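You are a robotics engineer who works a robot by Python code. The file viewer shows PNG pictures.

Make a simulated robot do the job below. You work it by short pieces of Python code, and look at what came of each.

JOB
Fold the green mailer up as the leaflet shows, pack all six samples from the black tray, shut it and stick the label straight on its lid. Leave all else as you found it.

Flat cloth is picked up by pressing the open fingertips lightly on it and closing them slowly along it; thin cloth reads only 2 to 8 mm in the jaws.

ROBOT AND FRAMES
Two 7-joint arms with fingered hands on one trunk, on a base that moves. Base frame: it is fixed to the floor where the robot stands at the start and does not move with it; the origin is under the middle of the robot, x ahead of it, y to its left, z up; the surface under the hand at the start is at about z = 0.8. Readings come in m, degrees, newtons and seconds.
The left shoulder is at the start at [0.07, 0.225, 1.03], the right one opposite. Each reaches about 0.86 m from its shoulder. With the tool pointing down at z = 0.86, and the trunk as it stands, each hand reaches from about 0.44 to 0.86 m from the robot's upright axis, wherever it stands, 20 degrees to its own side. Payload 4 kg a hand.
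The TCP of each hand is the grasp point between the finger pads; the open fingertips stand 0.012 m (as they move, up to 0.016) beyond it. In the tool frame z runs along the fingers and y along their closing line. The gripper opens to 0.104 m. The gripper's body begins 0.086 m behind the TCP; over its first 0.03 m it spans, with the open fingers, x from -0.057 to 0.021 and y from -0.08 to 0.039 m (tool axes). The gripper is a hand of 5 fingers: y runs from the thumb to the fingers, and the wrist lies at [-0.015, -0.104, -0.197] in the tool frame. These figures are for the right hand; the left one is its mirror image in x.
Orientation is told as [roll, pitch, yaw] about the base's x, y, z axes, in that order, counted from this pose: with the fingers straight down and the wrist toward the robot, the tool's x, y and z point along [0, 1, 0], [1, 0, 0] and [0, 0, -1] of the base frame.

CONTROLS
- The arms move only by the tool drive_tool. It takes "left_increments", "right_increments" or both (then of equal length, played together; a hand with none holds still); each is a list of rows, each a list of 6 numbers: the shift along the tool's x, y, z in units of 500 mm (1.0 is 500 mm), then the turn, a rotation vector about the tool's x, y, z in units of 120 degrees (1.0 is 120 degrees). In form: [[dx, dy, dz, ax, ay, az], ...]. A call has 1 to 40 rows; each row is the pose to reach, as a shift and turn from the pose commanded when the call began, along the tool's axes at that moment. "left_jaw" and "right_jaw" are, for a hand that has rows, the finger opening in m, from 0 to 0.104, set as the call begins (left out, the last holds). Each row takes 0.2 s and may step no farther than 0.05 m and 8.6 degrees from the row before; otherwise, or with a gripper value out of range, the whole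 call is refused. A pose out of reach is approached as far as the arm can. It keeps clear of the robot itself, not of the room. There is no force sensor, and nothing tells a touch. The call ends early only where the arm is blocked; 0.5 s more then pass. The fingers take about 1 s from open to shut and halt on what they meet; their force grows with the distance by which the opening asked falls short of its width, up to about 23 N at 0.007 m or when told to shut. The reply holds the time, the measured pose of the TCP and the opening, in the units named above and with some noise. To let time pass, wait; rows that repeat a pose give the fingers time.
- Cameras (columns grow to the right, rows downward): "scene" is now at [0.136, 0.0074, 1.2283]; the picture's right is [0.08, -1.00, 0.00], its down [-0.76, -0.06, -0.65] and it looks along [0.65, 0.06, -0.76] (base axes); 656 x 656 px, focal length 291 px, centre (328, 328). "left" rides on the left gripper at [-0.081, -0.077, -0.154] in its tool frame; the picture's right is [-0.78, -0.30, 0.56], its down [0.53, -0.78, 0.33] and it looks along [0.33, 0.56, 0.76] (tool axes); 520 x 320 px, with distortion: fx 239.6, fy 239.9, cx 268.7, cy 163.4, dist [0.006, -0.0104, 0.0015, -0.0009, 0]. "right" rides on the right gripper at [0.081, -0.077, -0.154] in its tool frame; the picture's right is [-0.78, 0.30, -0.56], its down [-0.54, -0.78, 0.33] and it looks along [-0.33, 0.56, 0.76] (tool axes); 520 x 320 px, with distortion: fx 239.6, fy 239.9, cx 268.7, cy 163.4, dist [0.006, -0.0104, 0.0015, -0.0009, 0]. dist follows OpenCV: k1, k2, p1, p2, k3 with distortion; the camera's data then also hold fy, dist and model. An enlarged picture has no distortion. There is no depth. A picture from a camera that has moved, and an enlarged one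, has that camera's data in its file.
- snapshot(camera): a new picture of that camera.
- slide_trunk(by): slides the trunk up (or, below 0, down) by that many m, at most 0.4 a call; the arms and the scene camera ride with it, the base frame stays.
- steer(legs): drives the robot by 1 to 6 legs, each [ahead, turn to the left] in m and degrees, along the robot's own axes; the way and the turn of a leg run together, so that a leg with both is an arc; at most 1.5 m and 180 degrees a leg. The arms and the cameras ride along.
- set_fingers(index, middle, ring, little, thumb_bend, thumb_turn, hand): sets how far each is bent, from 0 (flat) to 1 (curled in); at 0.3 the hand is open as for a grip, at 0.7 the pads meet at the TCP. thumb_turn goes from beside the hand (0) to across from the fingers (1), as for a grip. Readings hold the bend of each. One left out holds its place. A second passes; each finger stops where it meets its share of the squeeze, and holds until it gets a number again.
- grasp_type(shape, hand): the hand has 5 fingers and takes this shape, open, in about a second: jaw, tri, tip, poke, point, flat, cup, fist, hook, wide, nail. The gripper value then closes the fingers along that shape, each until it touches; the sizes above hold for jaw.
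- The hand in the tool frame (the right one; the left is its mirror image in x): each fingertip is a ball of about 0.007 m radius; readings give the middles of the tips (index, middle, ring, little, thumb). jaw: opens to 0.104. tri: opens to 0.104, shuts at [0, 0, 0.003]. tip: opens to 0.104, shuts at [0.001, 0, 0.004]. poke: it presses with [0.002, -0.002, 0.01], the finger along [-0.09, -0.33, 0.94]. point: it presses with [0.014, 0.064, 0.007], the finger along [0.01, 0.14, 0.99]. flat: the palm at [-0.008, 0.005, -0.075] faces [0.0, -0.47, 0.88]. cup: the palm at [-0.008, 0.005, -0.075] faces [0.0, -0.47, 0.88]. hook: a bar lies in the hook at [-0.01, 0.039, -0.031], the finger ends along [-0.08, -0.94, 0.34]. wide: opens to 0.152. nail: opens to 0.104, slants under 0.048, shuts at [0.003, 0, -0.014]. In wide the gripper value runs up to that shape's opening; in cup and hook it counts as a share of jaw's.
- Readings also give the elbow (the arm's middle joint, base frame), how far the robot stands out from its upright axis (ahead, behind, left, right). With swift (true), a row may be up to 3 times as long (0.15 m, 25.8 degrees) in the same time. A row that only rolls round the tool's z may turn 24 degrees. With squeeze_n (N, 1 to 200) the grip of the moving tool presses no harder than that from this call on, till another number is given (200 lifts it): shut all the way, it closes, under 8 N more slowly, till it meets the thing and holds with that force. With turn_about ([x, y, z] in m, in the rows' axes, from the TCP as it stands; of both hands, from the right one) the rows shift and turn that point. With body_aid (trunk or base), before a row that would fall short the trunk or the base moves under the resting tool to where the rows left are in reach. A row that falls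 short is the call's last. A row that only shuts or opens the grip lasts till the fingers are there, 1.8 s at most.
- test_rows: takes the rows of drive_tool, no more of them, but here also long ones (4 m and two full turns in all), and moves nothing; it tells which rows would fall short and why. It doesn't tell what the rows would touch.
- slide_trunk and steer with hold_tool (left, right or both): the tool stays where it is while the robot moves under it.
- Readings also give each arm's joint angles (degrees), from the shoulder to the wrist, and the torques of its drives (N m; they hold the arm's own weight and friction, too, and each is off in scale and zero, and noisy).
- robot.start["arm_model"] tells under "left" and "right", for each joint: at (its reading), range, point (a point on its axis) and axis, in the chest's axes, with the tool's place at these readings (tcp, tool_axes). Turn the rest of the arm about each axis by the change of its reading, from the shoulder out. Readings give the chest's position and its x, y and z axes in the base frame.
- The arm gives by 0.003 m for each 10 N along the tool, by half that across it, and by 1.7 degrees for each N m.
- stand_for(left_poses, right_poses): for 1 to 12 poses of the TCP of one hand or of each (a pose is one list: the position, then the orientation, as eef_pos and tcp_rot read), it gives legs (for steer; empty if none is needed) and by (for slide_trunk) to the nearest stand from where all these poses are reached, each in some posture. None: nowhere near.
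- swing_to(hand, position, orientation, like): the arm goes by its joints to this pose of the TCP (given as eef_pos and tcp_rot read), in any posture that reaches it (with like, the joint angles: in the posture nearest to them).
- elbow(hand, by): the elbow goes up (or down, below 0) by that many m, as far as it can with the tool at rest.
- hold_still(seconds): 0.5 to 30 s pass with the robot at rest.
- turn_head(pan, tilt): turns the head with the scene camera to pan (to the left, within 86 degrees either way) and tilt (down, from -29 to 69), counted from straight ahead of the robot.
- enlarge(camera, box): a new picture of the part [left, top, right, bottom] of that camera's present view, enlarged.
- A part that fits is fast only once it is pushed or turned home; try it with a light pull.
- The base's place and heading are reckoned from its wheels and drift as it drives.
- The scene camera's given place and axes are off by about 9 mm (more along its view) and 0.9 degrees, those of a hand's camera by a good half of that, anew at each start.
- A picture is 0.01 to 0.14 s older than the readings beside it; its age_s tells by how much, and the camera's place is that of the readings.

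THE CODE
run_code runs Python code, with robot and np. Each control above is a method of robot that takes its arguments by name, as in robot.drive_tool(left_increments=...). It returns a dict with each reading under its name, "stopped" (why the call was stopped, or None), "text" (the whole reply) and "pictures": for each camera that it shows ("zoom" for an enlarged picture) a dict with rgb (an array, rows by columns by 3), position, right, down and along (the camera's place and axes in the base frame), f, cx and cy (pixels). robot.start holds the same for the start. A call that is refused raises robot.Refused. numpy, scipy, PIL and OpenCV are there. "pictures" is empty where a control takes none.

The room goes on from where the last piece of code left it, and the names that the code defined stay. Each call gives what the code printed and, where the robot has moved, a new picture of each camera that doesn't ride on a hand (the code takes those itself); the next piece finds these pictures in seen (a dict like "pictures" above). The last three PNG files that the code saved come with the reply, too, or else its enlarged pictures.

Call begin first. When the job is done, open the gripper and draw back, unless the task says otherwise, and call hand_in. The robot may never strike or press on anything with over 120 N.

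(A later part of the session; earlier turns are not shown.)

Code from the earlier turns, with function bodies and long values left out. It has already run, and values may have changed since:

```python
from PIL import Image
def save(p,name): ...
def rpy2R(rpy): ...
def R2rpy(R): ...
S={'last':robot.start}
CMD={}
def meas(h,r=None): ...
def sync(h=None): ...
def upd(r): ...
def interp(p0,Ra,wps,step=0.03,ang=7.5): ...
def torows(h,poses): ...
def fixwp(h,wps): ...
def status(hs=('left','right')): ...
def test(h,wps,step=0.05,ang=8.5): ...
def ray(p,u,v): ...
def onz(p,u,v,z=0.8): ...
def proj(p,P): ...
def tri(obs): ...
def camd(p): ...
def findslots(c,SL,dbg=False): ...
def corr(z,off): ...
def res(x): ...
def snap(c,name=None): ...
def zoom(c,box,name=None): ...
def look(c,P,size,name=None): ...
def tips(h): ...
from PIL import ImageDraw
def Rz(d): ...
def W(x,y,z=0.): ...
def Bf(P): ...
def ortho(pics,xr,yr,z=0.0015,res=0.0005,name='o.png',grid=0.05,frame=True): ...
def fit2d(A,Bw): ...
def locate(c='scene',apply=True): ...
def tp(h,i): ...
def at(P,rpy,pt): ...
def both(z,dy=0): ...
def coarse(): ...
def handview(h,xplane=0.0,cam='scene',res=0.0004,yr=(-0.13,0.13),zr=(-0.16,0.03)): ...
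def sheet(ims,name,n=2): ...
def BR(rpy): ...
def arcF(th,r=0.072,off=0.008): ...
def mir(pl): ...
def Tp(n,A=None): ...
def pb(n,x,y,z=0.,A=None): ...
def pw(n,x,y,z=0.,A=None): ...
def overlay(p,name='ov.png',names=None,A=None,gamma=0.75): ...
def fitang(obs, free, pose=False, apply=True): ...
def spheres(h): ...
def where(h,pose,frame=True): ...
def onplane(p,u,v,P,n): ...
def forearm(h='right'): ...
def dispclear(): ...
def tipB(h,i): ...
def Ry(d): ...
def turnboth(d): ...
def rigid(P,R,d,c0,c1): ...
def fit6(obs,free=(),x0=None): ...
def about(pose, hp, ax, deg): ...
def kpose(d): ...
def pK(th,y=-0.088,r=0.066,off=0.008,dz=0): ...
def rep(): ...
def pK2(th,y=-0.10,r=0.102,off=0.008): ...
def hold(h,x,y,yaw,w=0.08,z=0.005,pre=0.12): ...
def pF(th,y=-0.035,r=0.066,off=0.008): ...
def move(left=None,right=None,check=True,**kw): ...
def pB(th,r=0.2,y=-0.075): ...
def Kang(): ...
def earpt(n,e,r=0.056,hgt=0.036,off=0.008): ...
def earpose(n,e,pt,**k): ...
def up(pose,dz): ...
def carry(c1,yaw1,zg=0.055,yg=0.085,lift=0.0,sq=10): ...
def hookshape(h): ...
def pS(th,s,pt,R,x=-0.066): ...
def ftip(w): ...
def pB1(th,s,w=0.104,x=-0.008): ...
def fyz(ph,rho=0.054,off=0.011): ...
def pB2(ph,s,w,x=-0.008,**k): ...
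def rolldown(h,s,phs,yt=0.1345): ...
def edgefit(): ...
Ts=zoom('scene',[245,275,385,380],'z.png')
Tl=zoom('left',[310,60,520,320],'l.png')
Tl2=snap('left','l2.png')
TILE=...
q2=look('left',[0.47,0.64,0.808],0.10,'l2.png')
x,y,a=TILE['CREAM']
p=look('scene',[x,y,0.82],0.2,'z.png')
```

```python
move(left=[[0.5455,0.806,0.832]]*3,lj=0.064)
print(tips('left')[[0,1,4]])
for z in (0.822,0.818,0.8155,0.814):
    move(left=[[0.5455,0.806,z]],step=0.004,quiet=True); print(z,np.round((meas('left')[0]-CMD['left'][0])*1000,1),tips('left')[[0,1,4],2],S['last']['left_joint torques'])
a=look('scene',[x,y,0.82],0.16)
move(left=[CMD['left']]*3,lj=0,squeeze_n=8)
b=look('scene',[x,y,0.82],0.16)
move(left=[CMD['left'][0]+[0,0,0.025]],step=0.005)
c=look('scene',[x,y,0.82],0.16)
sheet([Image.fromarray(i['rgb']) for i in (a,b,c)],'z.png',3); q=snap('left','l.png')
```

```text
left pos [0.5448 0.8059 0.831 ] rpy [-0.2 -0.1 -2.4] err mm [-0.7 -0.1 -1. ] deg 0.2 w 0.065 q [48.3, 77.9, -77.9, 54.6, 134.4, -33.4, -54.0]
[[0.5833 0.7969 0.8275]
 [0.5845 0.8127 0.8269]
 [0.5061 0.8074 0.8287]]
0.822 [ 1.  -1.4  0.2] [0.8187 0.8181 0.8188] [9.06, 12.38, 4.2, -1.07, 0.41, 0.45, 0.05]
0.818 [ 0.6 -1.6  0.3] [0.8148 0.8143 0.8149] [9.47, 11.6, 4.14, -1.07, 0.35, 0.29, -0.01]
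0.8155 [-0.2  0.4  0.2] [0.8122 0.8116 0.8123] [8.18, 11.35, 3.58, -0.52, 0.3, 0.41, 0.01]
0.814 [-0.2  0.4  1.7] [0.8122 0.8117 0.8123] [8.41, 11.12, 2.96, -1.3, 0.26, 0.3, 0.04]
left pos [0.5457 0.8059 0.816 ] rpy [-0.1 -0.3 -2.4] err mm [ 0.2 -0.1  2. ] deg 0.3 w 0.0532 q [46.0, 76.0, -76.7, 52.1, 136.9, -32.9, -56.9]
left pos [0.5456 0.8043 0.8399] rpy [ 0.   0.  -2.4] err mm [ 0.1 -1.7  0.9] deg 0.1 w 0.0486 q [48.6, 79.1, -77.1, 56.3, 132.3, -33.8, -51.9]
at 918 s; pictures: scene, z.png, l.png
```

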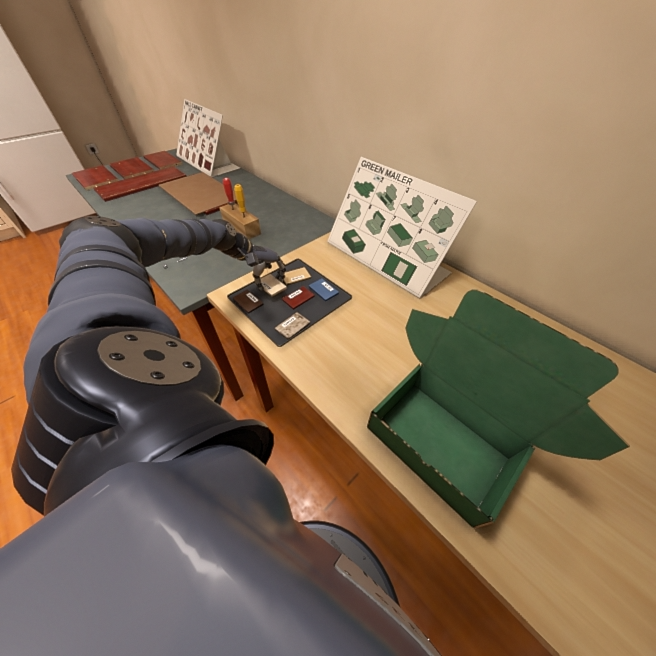

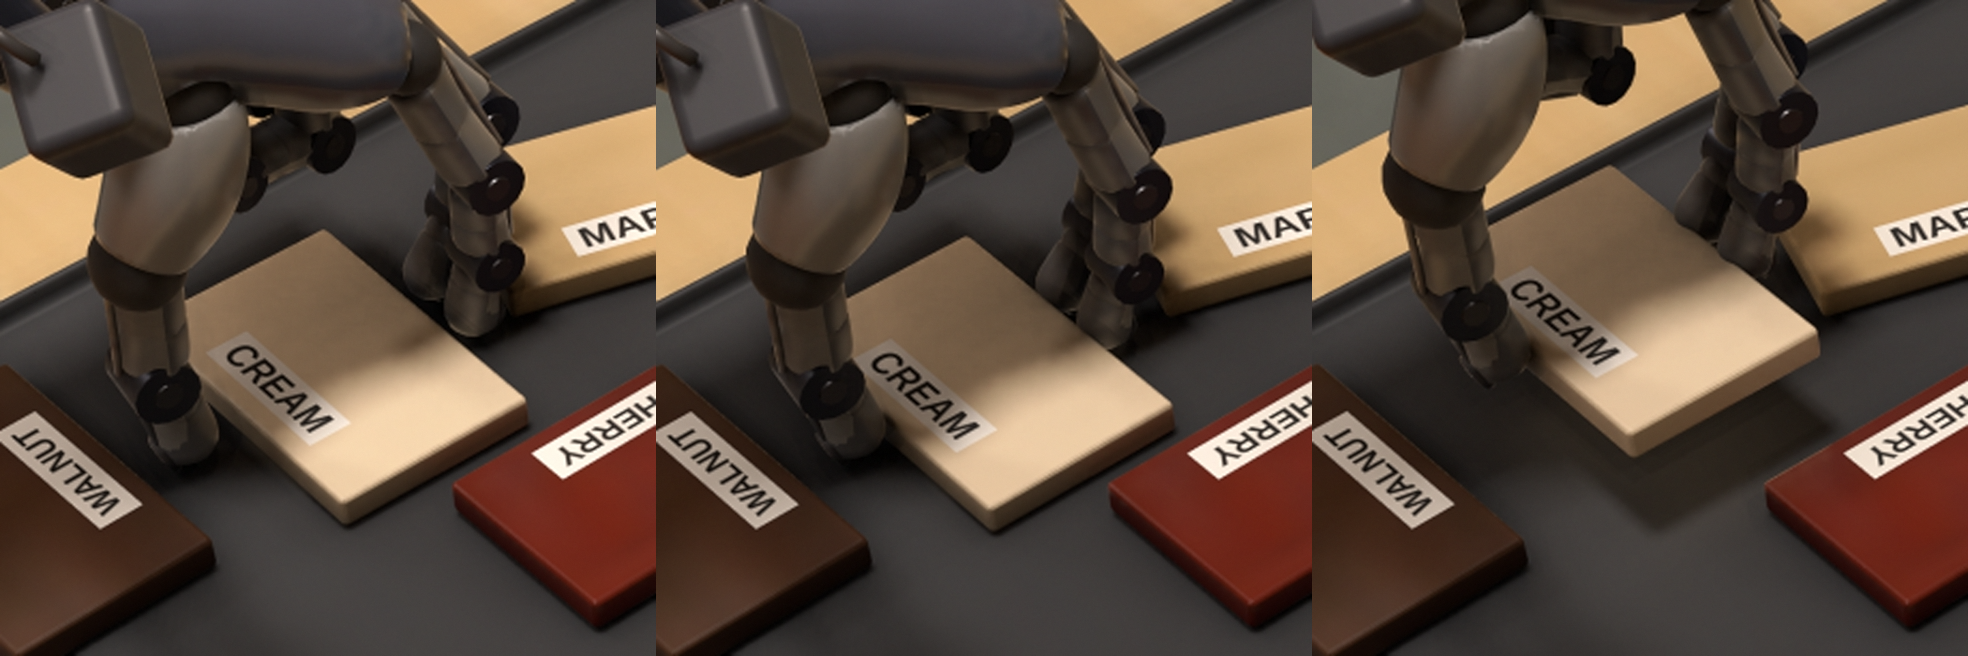

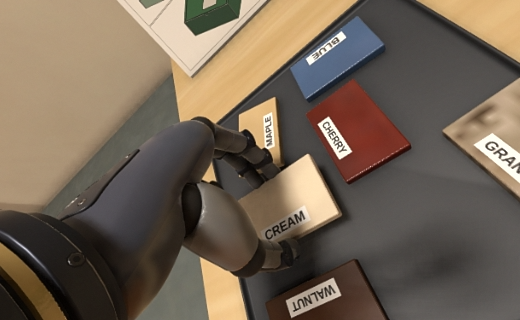

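```python
print(S['last']['left_fingertips'],S['last']['left_bend'])
upd(robot.hold_still(seconds=1.5)); print(S['last']['left_fingertips'],S['last']['left_gripper_width'])
c=look('scene',meas('left')[0],0.14,'z.png'); q=look('left',meas('left')[0],0.12,'l.png')
```

```text
[[-0.0096, 0.0306, 0.004], [0.0086, 0.0301, 0.0036], [0.0257, -0.0054, -0.0639], [0.0373, -0.0058, -0.0702], [0.0007, -0.0356, 0.0028]] [0.52, 0.52, 1.0, 1.0, 0.49, 1.0]
[[-0.0096, 0.0306, 0.004], [0.0086, 0.0301, 0.0036], [0.0245, -0.0051, -0.0643], [0.0372, -0.005, -0.0698], [0.0007, -0.0356, 0.0028]] 0.0486
at 919 s; pictures: scene, z.png, l.png
```

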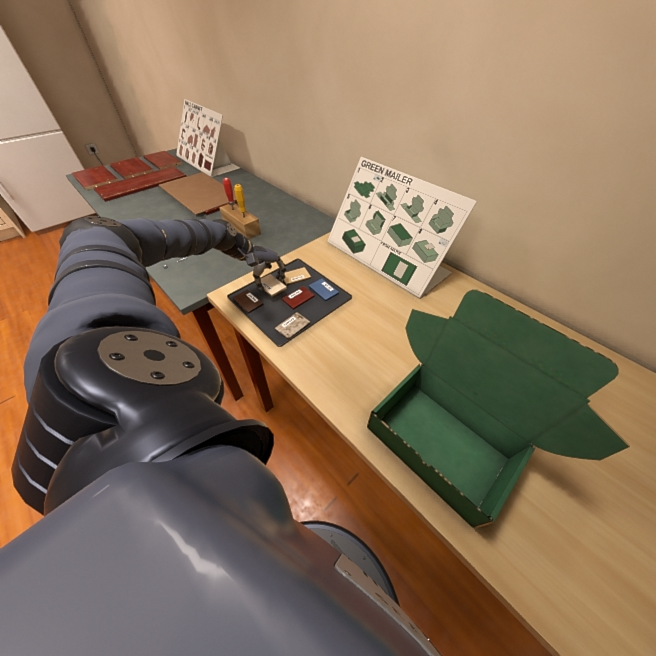

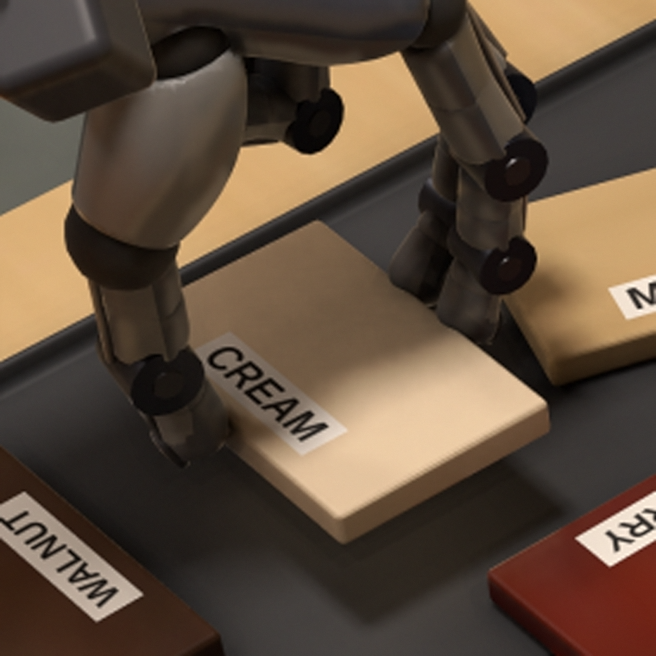

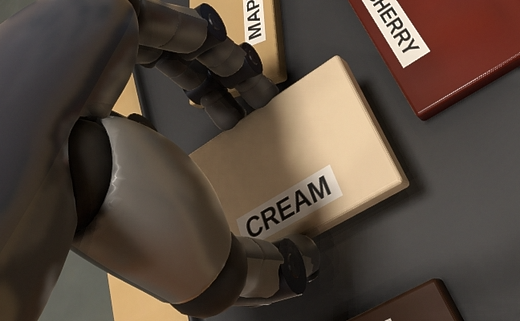

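```python
pp,RR=meas('left')
for a,b in (((548,403),(338,55)),((343,517),(406,183))):
    X,e=tri([(c,*a),(q,*b)]); print(X,e,RR.T@(X-pp))
```

```text
[0.5679 0.7596 0.8351] [0.0, 0.0] [-0.0436  0.024   0.0046]
[0.5137 0.7607 0.8357] [0.6, 0.6] [-0.0447 -0.0302  0.004 ]
at 919 s; pictures: none, as the robot has not moved
```

```python
def tobox(bx,by,layer,yaw=0,wopen=0.066):
    P=W(bx,by,0); R=BR([0,0,yaw]); zt=0.814+0.008*layer
    p0=CMD['left'][0]
    move(left=[[p0[0],p0[1],0.85]],step=0.008,quiet=True)
    move(left=[([0.50,0.56,0.85],R),[0.49,0.43,0.86],[0.49,0.39,0.912],[0.49,P[1]+0.02,0.912],[P[0],P[1],0.90]],step=0.02,ang=5,quiet=True)
    print('w',S['last']['left_gripper_width'])
    move(left=[[P[0],P[1],zt+0.012]],step=0.015,quiet=True)
    move(left=[[P[0],P[1],zt+0.0005]],step=0.004)
    move(left=[CMD['left']]*4,lj=wopen,quiet=True)
    move(left=[[P[0],P[1],zt+0.02]],step=0.008,quiet=True)
    move(left=[[0.49,P[1],0.92],[0.48,0.45,0.92]],quiet=True)
upd(robot.turn_head(pan=20,tilt=55))
tobox(0.008,0.044,0)
p=look('scene',W(0,0,0.04),0.36,'z.png')
```

```text
w 0.0491
left pos [0.5147 0.2227 0.8147] rpy [ 0.   0.1 -1. ] err mm [ 1.2 -1.2  0.2] deg 0.3 w 0.0487 q [52.7, 36.5, -91.8, 118.6, 14.9, -80.9, 88.0]
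at 937 s; pictures: scene, z.png
```

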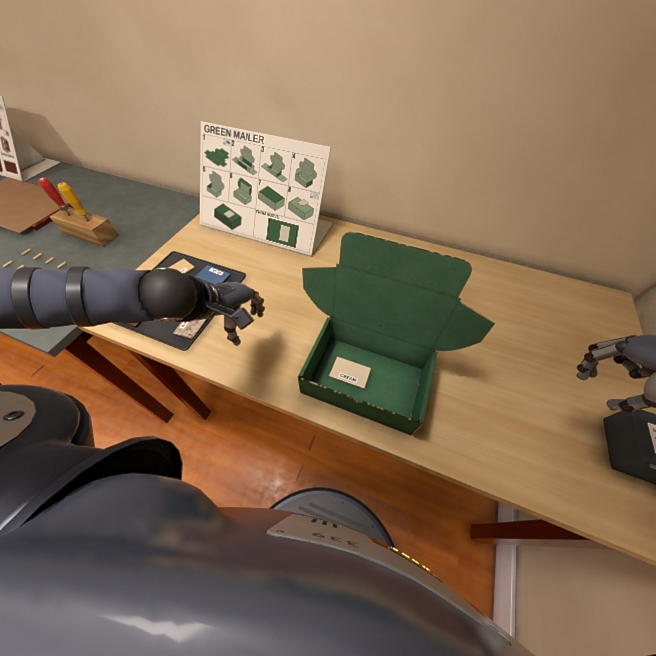

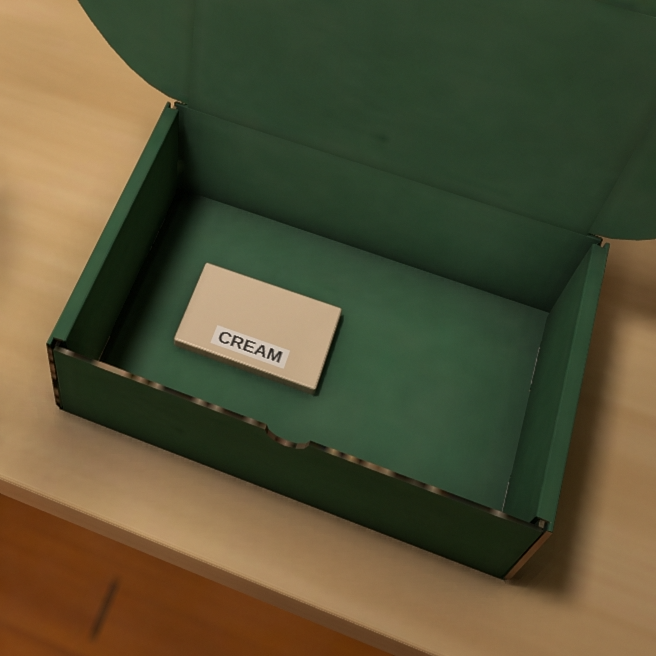

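```python
def trayview(name='o.png'):
    move(left=[([0.46,0.46,0.98],[0,0,0])],quiet=True)
    upd(robot.turn_head(pan=50,tilt=50))
    move(left=[([0.50,0.80,1.0],[0,0,35])],quiet=True)
    p=look('scene',[0.565,0.74,0.81],0.42); q=snap('left')
    ortho([p],(0.40,0.74),(0.58,0.90),z=0.811,res=0.0005,name='o1.png',frame=False)
    ortho([q],(0.40,0.74),(0.58,0.90),z=0.811,res=0.0005,name='o2.png',frame=False)
    ims=[Image.open('o1.png').copy(),Image.open('o2.png').copy()]
    for im in ims:
        d=ImageDraw.Draw(im)
        for n,(x,y,a) in TILE.items():
            C=np.array([[x,y,0]])+np.array([[.0425,.0275,0],[.0425,-.0275,0],[-.0425,-.0275,0],[-.0425,.0275,0],[.0425,.0275,0]])@Rz(a).T
            d.line([((0.90-c[1])/0.0005,(0.74-c[0])/0.0005) for c in C],fill=(0,255,0))
    import os; os.remove('o1.png'); os.remove('o2.png')
    sheet(ims,name)
TILE.pop('CREAM')
trayview()
for n,yw in (('MAPLE',71.5),('CHERRY',88.5),('BLUE',85.2),('GRANITE',2.5),('WALNUT',89.7),('WALNUT',0)):
    x,y,a=TILE[n]; print(n,yw,test('left',[([x,y,0.88],[0,0,yw]),[x,y,0.814]])[:200])
print(robot.start['arm_model']['left'])
```

```text
MAPLE 71.5 every row is in reach
left fingertips at the last pose, as now bent (base frame): [[0.663, 0.839, 0.81], [0.647, 0.844, 0.81], [0.617, 0.805, 0.869], [0.606, 0.807, 0.876], [0.63, 0.765, 0.811]]
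CHERRY 88.5 every row is in reach
left fingertips at the last pose, as now bent (base frame): [[0.591, 0.76, 0.81], [0.574, 0.76, 0.81], [0.557, 0.714, 0.869], [0.546, 0.713, 0.876], [0.581, 0.679, 0.811]]
BLUE 85.2 every row is in reach
left fingertips at the last pose, as now bent (base frame): [[0.675, 0.733, 0.81], [0.658, 0.734, 0.81], [0.638, 0.689, 0.869], [0.627, 0.689, 0.876], [0.661, 0.653, 0.811]]
GRANITE 2.5 every row is in reach
left fingertips at the last pose, as now bent (base frame): [[0.536, 0.638, 0.81], [0.535, 0.655, 0.81], [0.488, 0.669, 0.869], [0.486, 0.68, 0.876], [0.455, 0.643, 0.811]]
WALNUT 89.7 every row is in reach
left fingertips at the last pose, as now bent (base frame): [[0.47, 0.854, 0.81], [0.453, 0.854, 0.81], [0.437, 0.807, 0.869], [0.426, 0.806, 0.876], [0.462, 0.773, 0.811]]
WALNUT 0 every row is in reach
left fingertips at the last pose, as now bent (base frame): [[0.502, 0.806, 0.81], [0.502, 0.823, 0.81], [0.455, 0.839, 0.869], [0.454, 0.85, 0.876], [0.421, 0.814, 0.811]]
{'at': [77.35, 42.25, -36.47, 113.79, 61.71, -115.17, 48.11], 'range': [[-66.0, 170.0], [-23.0, 147.0], [-147.0, 147.0], [2.0, 144.0], [-164.0, 164.0], [-115.0, 115.0], [-172.0, 172.0]], 'point': [[0.0698, 0.155, 0.0001], [0.0698, 0.225, 0.0001], [0.1413, 0.2915, -0.0159], [0.3195, 0.438, -0.0394], [0.3597, 0.38, 0.033], [0.4075, 0.2379, 0.1813], [0.4406, 0.2379, 0.1374]], 'axis': [[0.0, -1.0, 0.0], [0.2188, 0.0, 0.9758], [-0.7223, -0.6724, 0.1619], [0.3976, -0.5952, -0.6983], [-0.2265, 0.6738, -0.7033], [-0.5945, -0.6676, -0.4482], [-0.602, 0.0, 0.7985]], 'slides': [False, False, False, False, False, False, False], 'tcp': [0.512, 0.2229, -0.0159], 'tool_axes': [[0.0, 1.0, 0.0001], [1.0, 0.0, 0.0002], [0.0002, 0.0001, -1.0]]}
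at 942 s; pictures: scene, o.png
```

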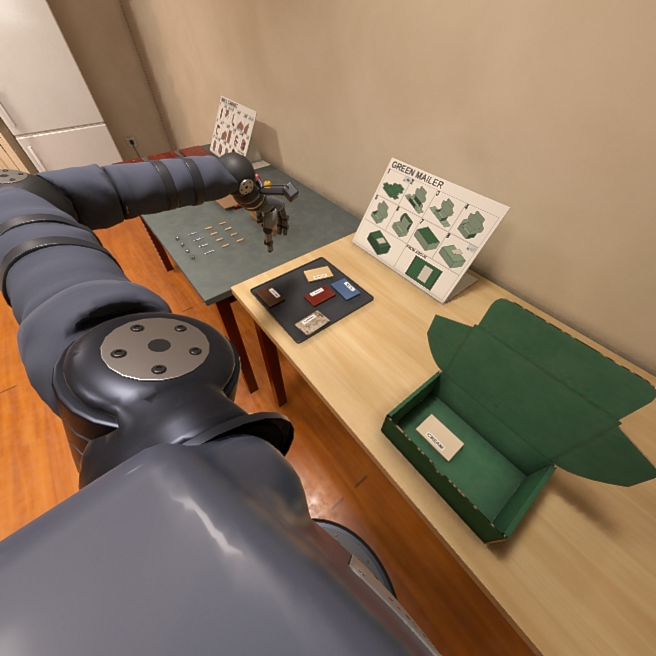

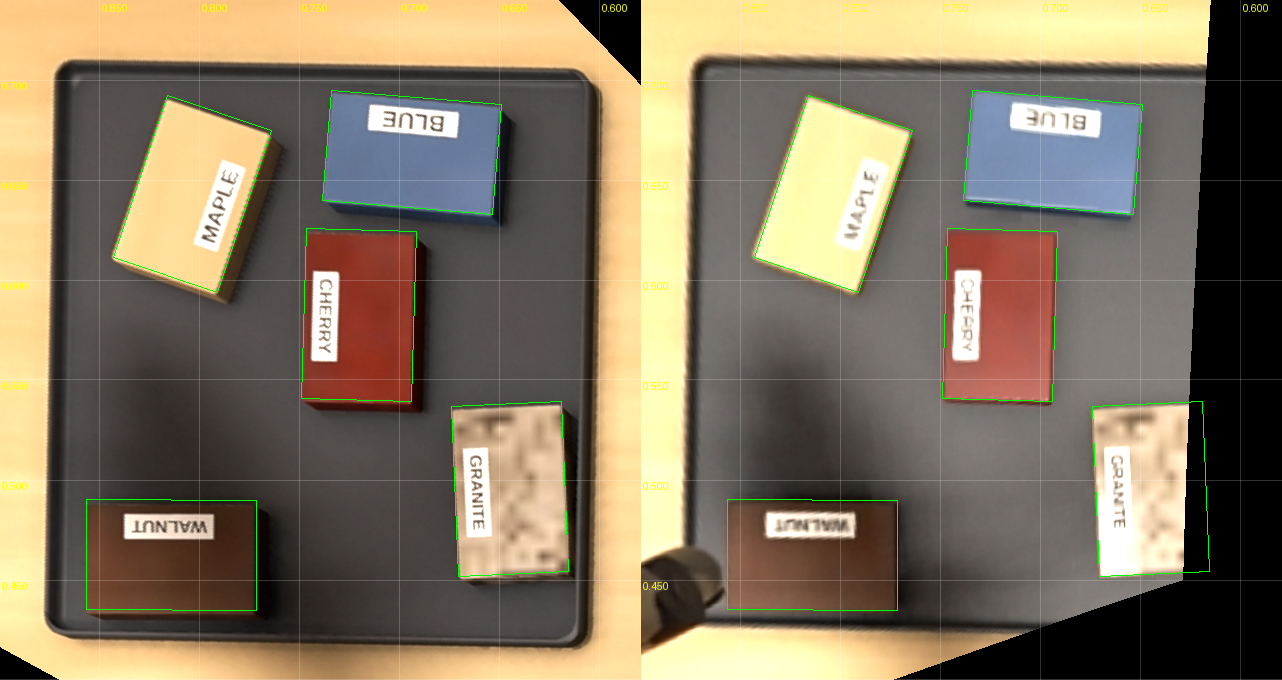

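```python
def pick(n,yw,w,dx=0,dy=0,zg=0.814,sq=8):
    x,y,a=TILE[n]; x+=dx; y+=dy
    move(left=[([x,y,0.89],[0,0,yw])],lj=w,quiet=True)
    move(left=[[x,y,0.83]],step=0.02,quiet=True)
    move(left=[[x,y,0.819]],step=0.005,quiet=True)
    e=meas('left')[0]-CMD['left'][0]
    a=look('scene',[x,y,0.82],0.18)
    move(left=[[x,y,zg]],step=0.003,quiet=True); print('down',np.round(e*1000,1),np.round((meas('left')[0]-CMD['left'][0])*1000,1),S['last']['left_gripper_width'],tips('left')[[0,1,4]])
    if meas('left')[0][2]>0.8175: raise RuntimeError('high')
    move(left=[CMD['left']]*3,lj=0,squeeze_n=sq,quiet=True); w1=S['last']['left_gripper_width']
    move(left=[CMD['left'][0]+[0,0,0.022]],step=0.005,quiet=True); print('w',w1,S['last']['left_gripper_width'],S['last']['left_fingertips'])
    c=look('scene',[x,y,0.82],0.18); q=look('left',meas('left')[0],0.13)
    sheet([Image.fromarray(i['rgb']) for i in (a,c,q)],'z.png',3)
pick('CHERRY',88.5,0.068)
```

```text
down [ 0.5  0.2 -0.1] [-0.3 -0.7  1.8] 0.0672 [[0.5909 0.7601 0.8119]
 [0.5743 0.7603 0.8123]
 [0.5802 0.6781 0.8126]]
w 0.0514 0.0495 [[-0.0078, 0.031, 0.0042], [0.0083, 0.0311, 0.0041], [0.0253, -0.0054, -0.0654], [0.0365, -0.0067, -0.0706], [0.0002, -0.0344, 0.0029]]
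at 950 s; pictures: scene, z.png
```

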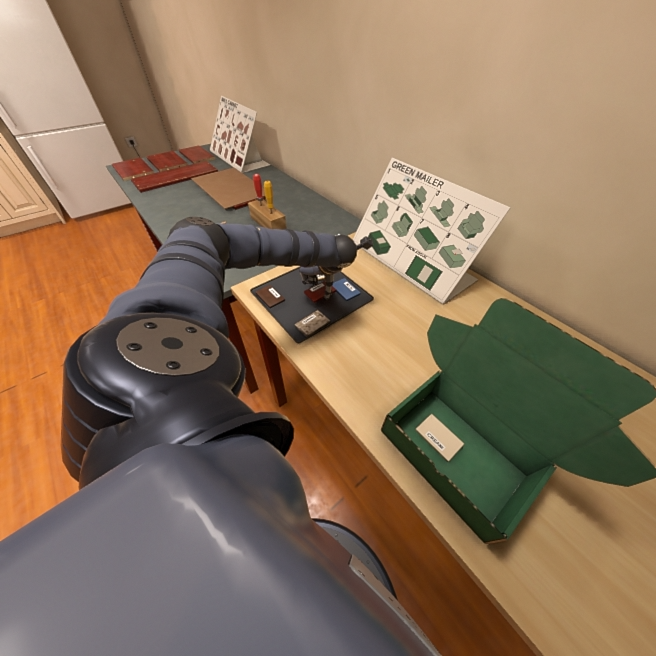

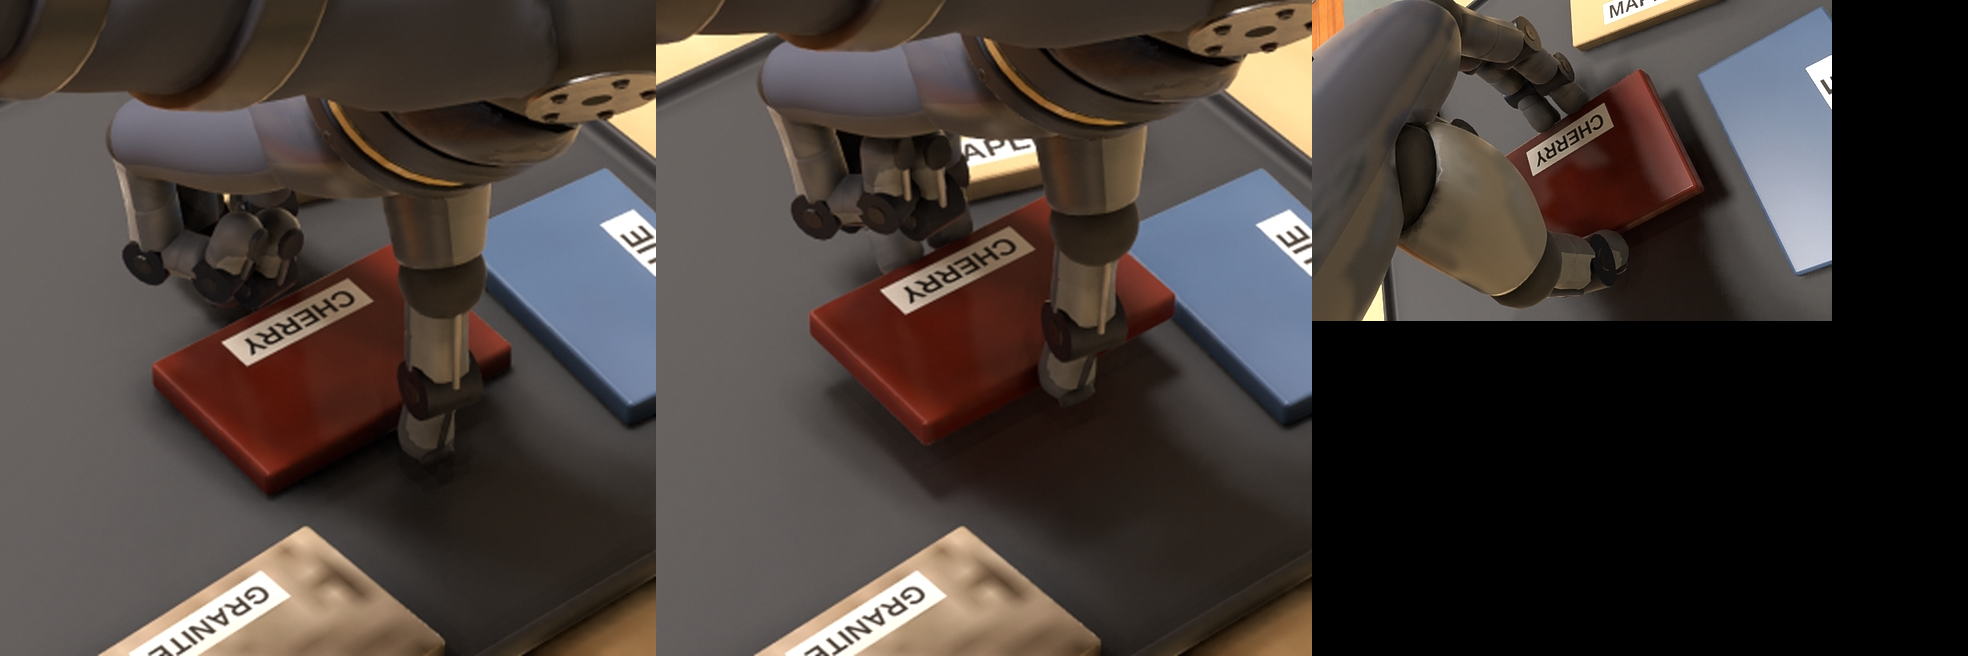

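```python
tobox(0.007,0.044,1); TILE.pop('CHERRY')
p=look('scene',W(0,0,0.04),0.36,'b.png')
pick('MAPLE',71.5,0.068)
```

```text
w 0.0494
left pos [0.5114 0.2228 0.8241] rpy [ 0.2  0.  -0.8] err mm [-1.1 -1.1  1.6] deg 0.2 w 0.0488 q [52.9, 36.5, -91.1, 119.9, 15.3, -82.6, 87.8]
down [ 0.4 -1.7  1.8] [-1.  -0.8  2.1] 0.0674 [[0.663  0.8393 0.8122]
 [0.647  0.844  0.8131]
 [0.6285 0.7631 0.814 ]]
w 0.0521 0.0493 [[-0.0085, 0.0303, 0.0041], [0.0095, 0.0308, 0.0045], [0.0246, -0.005, -0.0652], [0.0371, -0.0068, -0.0707], [0.0009, -0.0347, 0.0032]]
at 976 s; pictures: scene, b.png, z.png
```

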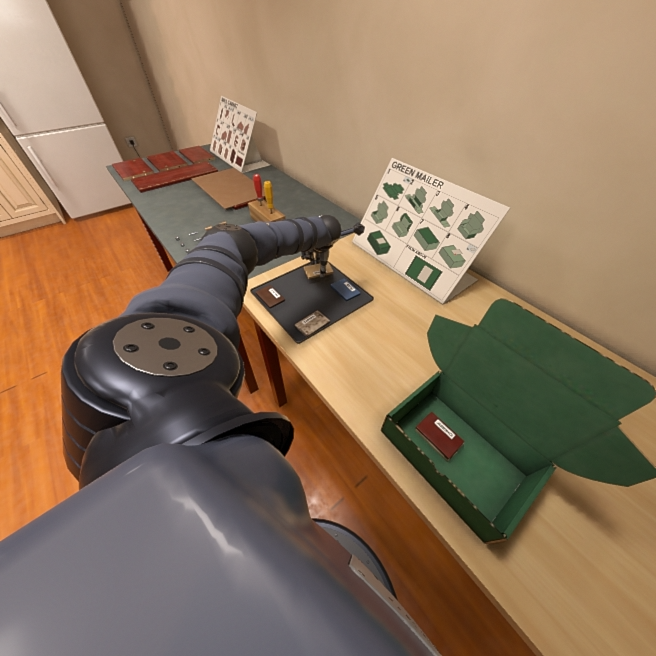

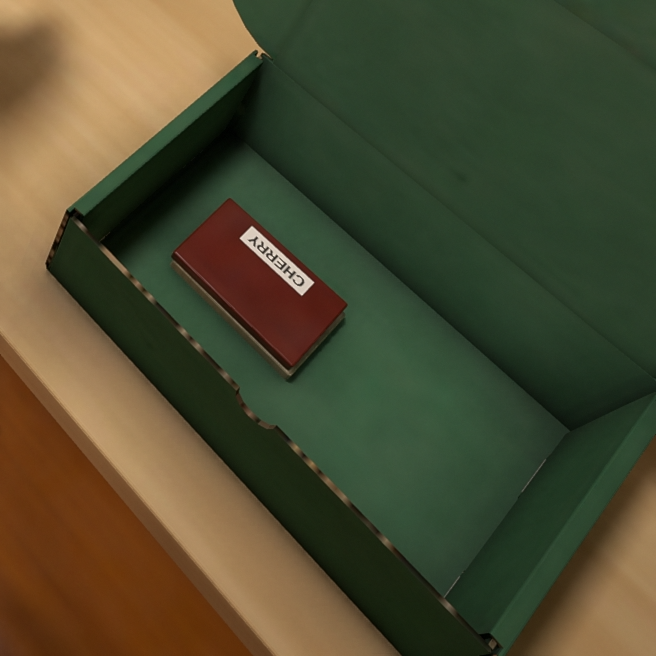

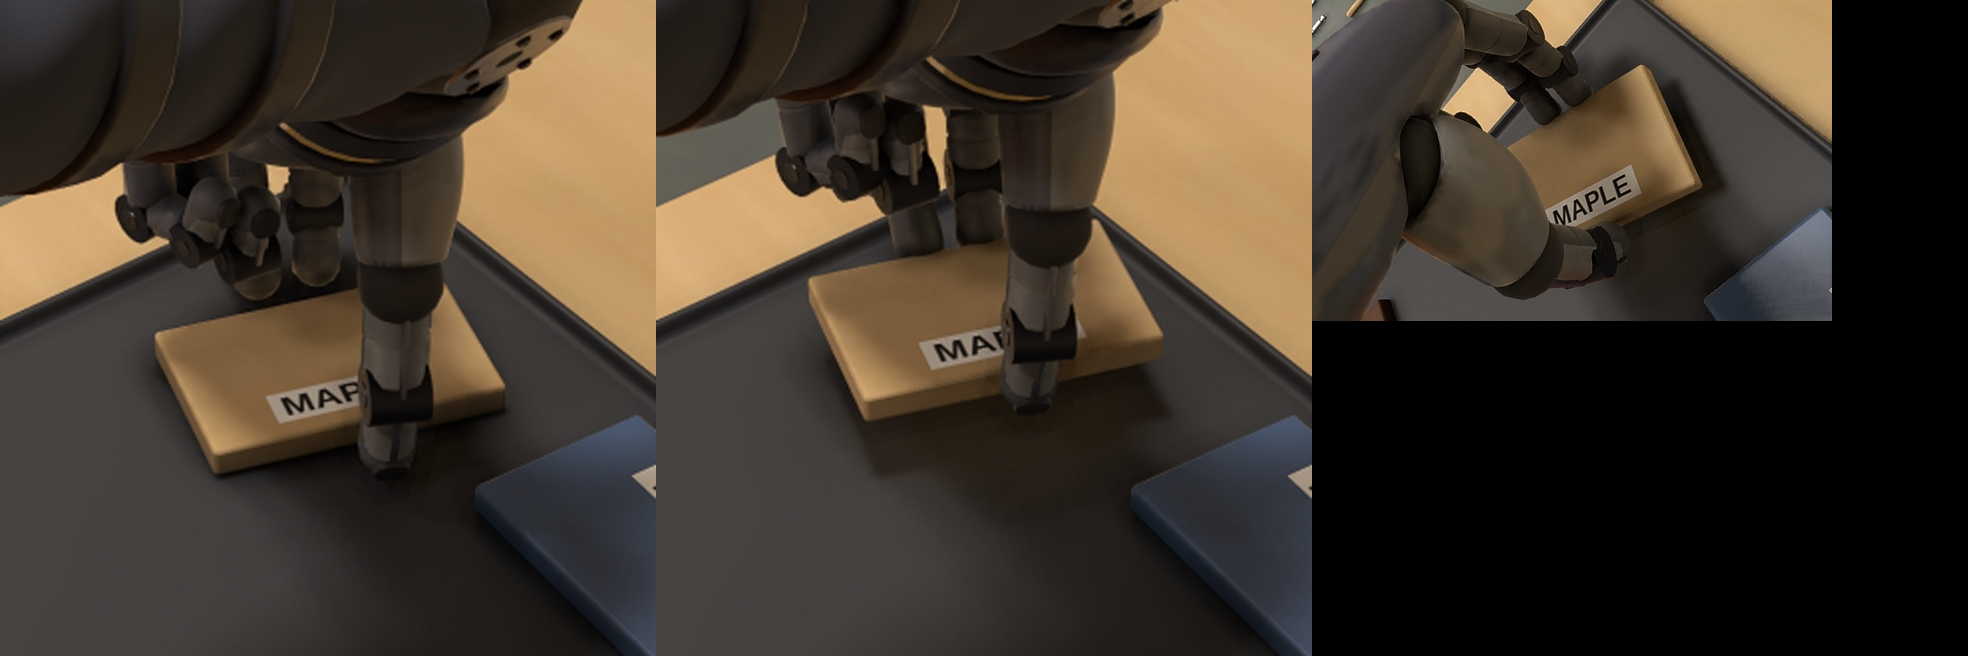

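```python
tobox(0.008,0.044,2); TILE.pop('MAPLE')
p=look('scene',W(0,0,0.04),0.36,'b.png')
print(test('left',[(W(0.0,-0.048,0.11),BR([0,0,0])),W(0.0,-0.048,0.014)])[:120])
pick('GRANITE',2.5,0.096)
```

```text
w 0.0491
left pos [0.5136 0.2239 0.8324] rpy [-0.2 -0.1 -0.6] err mm [0.1 0.  1.9] deg 0.2 w 0.0483 q [52.4, 37.1, -88.8, 120.9, 16.1, -83.2, 86.3]
every row is in reach
left fingertips at the last pose, as now bent (base frame): [[0.545, 0.122, 0.81], [0.545, 0.14, 0
down [0.7 1.4 0.5] [ 1.  -0.3  1.7] 0.0963 [[0.5519 0.6386 0.812 ]
 [0.551  0.6556 0.8118]
 [0.44   0.6425 0.8122]]
w 0.082 0.0818 [[-0.0088, 0.0461, 0.0042], [0.0088, 0.0464, 0.0039], [0.0251, -0.0044, -0.0653], [0.037, -0.0054, -0.0711], [0.0002, -0.0495, 0.0024]]
at 1000 s; pictures: scene, b.png, z.png
```

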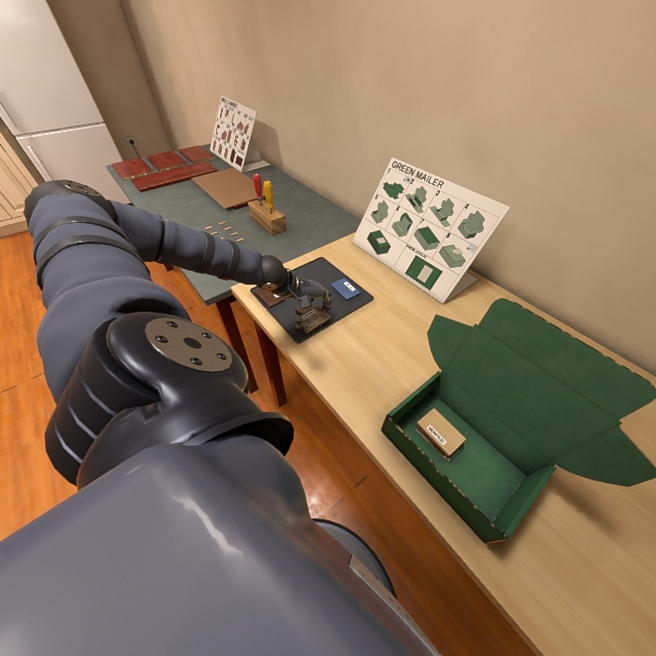

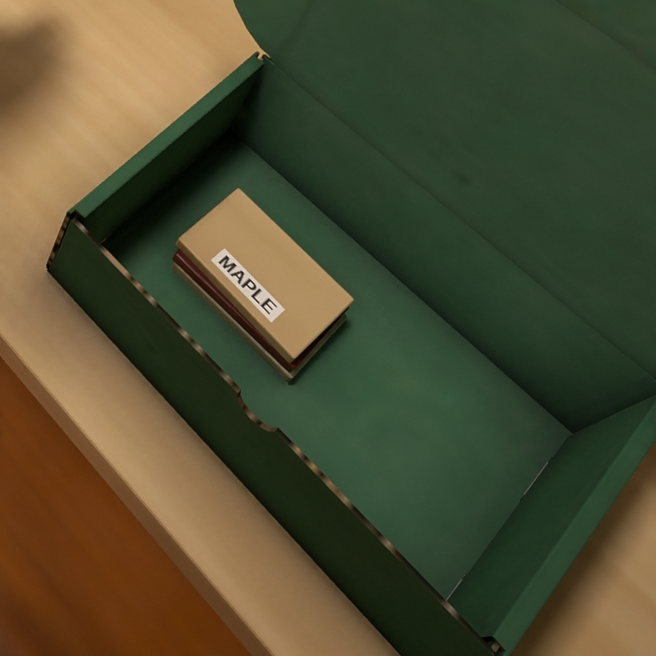

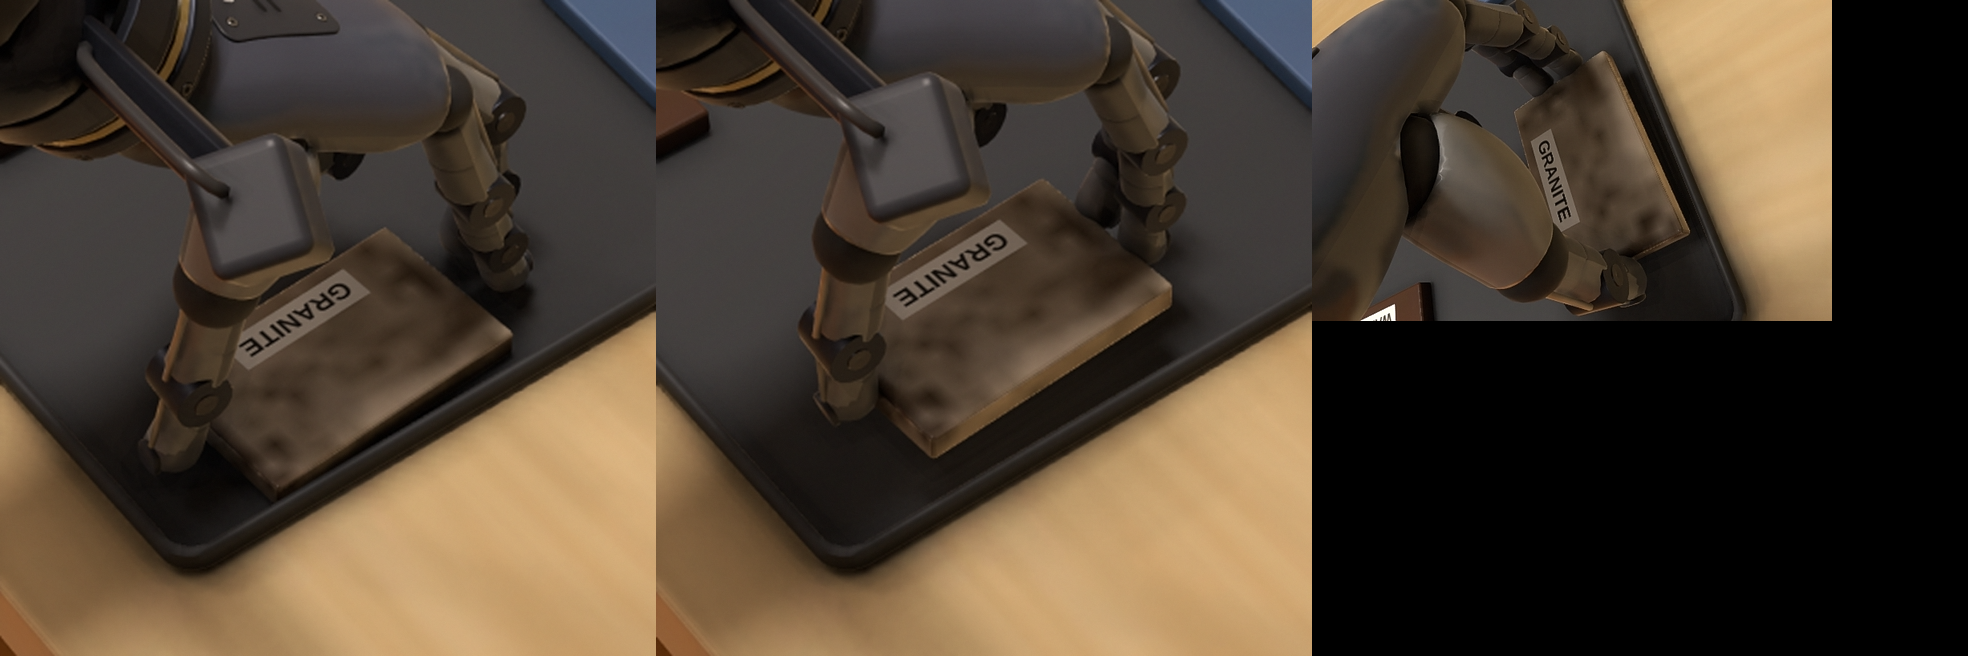

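```python
tobox(0.0,-0.042,0,wopen=0.094); TILE.pop('GRANITE')
p=look('scene',W(0,0,0.04),0.36,'b.png')
pick('BLUE',85.2,0.096)
```

```text
w 0.0818
left pos [0.5068 0.1372 0.8147] rpy [ 0.1  0.1 -0.5] err mm [ 2.3 -0.8  0.2] deg 0.2 w 0.0818 q [47.9, 21.0, -87.7, 111.8, 11.8, -90.5, 86.9]
down [ 0.5 -0.3  0.4] [ 1.5 -2.   0.4] 0.0964 [[0.679  0.7465 0.8109]
 [0.662  0.7485 0.8109]
 [0.6607 0.6365 0.8116]]
w 0.0823 0.0819 [[-0.0089, 0.0491, 0.0046], [0.0078, 0.0508, 0.0043], [0.025, -0.0046, -0.0651], [0.0368, -0.0067, -0.0697], [0.0005, -0.0461, 0.0032]]
at 1024 s; pictures: scene, b.png, z.png
```

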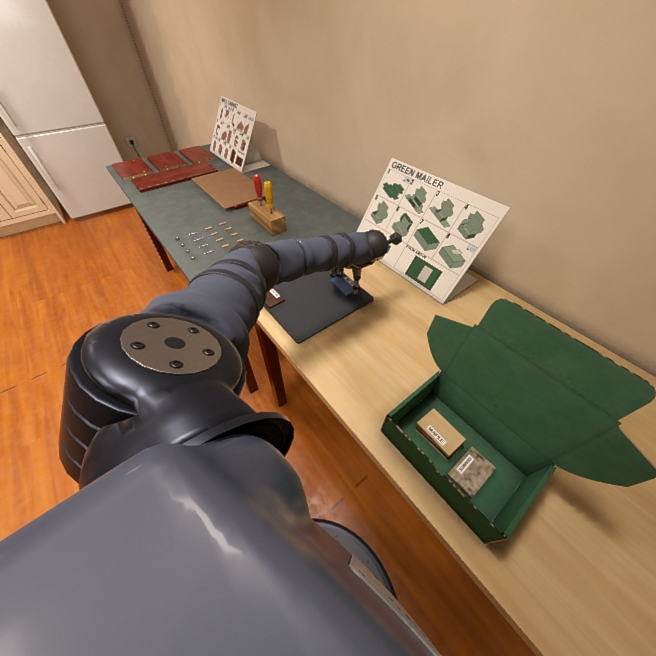

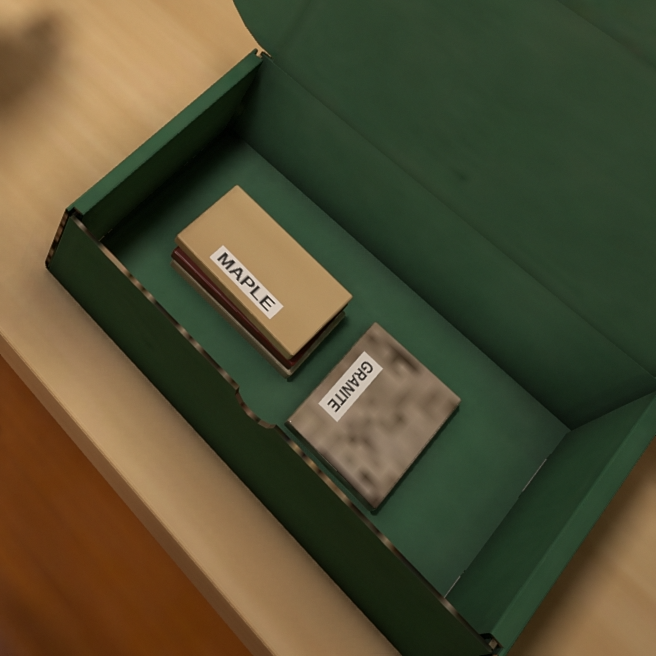

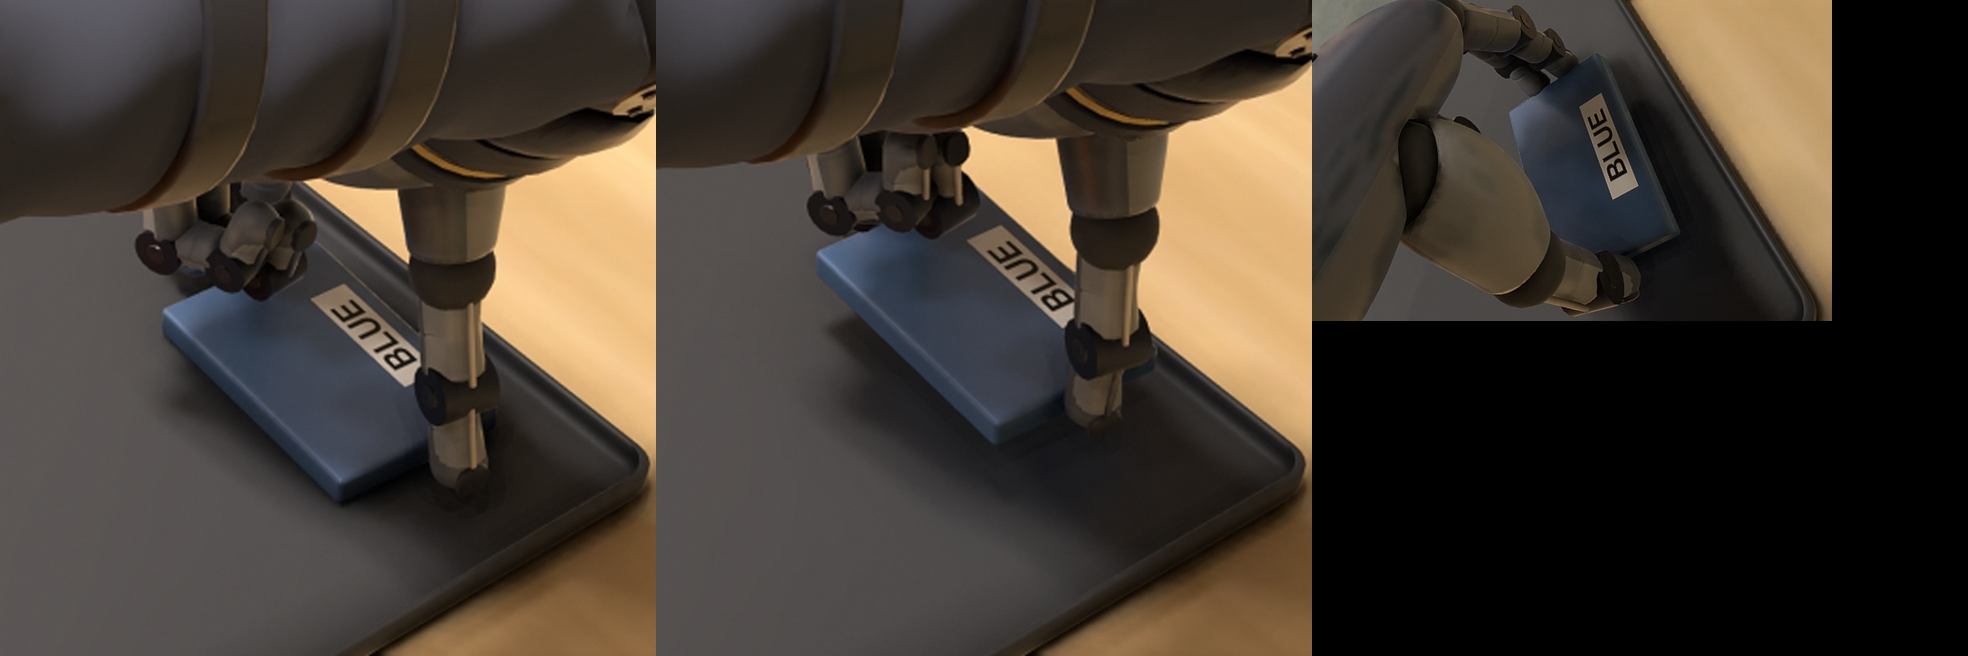

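```python
tobox(-0.002,-0.042,1,wopen=0.094); TILE.pop('BLUE')
p=look('scene',W(0,0,0.04),0.36,'b.png')
x,y,a=TILE['WALNUT']
move(left=[([x+0.002,y-0.003,0.89],[0,0,89.7])],lj=0.094,quiet=True)
move(left=[[x+0.002,y-0.003,0.828]],step=0.015)
print(tips('left')[[0,1,4]])
a=look('scene',[x,y,0.82],0.18); q=look('left',meas('left')[0]+[0,0.02,-0.015],0.13)
sheet([Image.fromarray(i['rgb']) for i in (a,q)],'z.png',2)
```

```text
w 0.0809
left pos [0.5044 0.137  0.8235] rpy [ 0.  -0.2 -0.6] err mm [ 1.9 -1.   1. ] deg 0.2 w 0.0826 q [47.1, 21.0, -86.0, 113.2, 11.4, -91.8, 85.6]
left pos [0.4633 0.8119 0.8275] rpy [ 0.   0.1 90. ] err mm [-1.   0.6 -0.5] deg 0.3 w 0.0953 q [43.2, 83.0, -74.0, 83.7, 46.5, -65.4, 109.4]
[[0.4726 0.8656 0.8236]
 [0.4553 0.8665 0.8234]
 [0.4637 0.7572 0.8255]]
at 1048 s; pictures: scene, b.png, z.png
```

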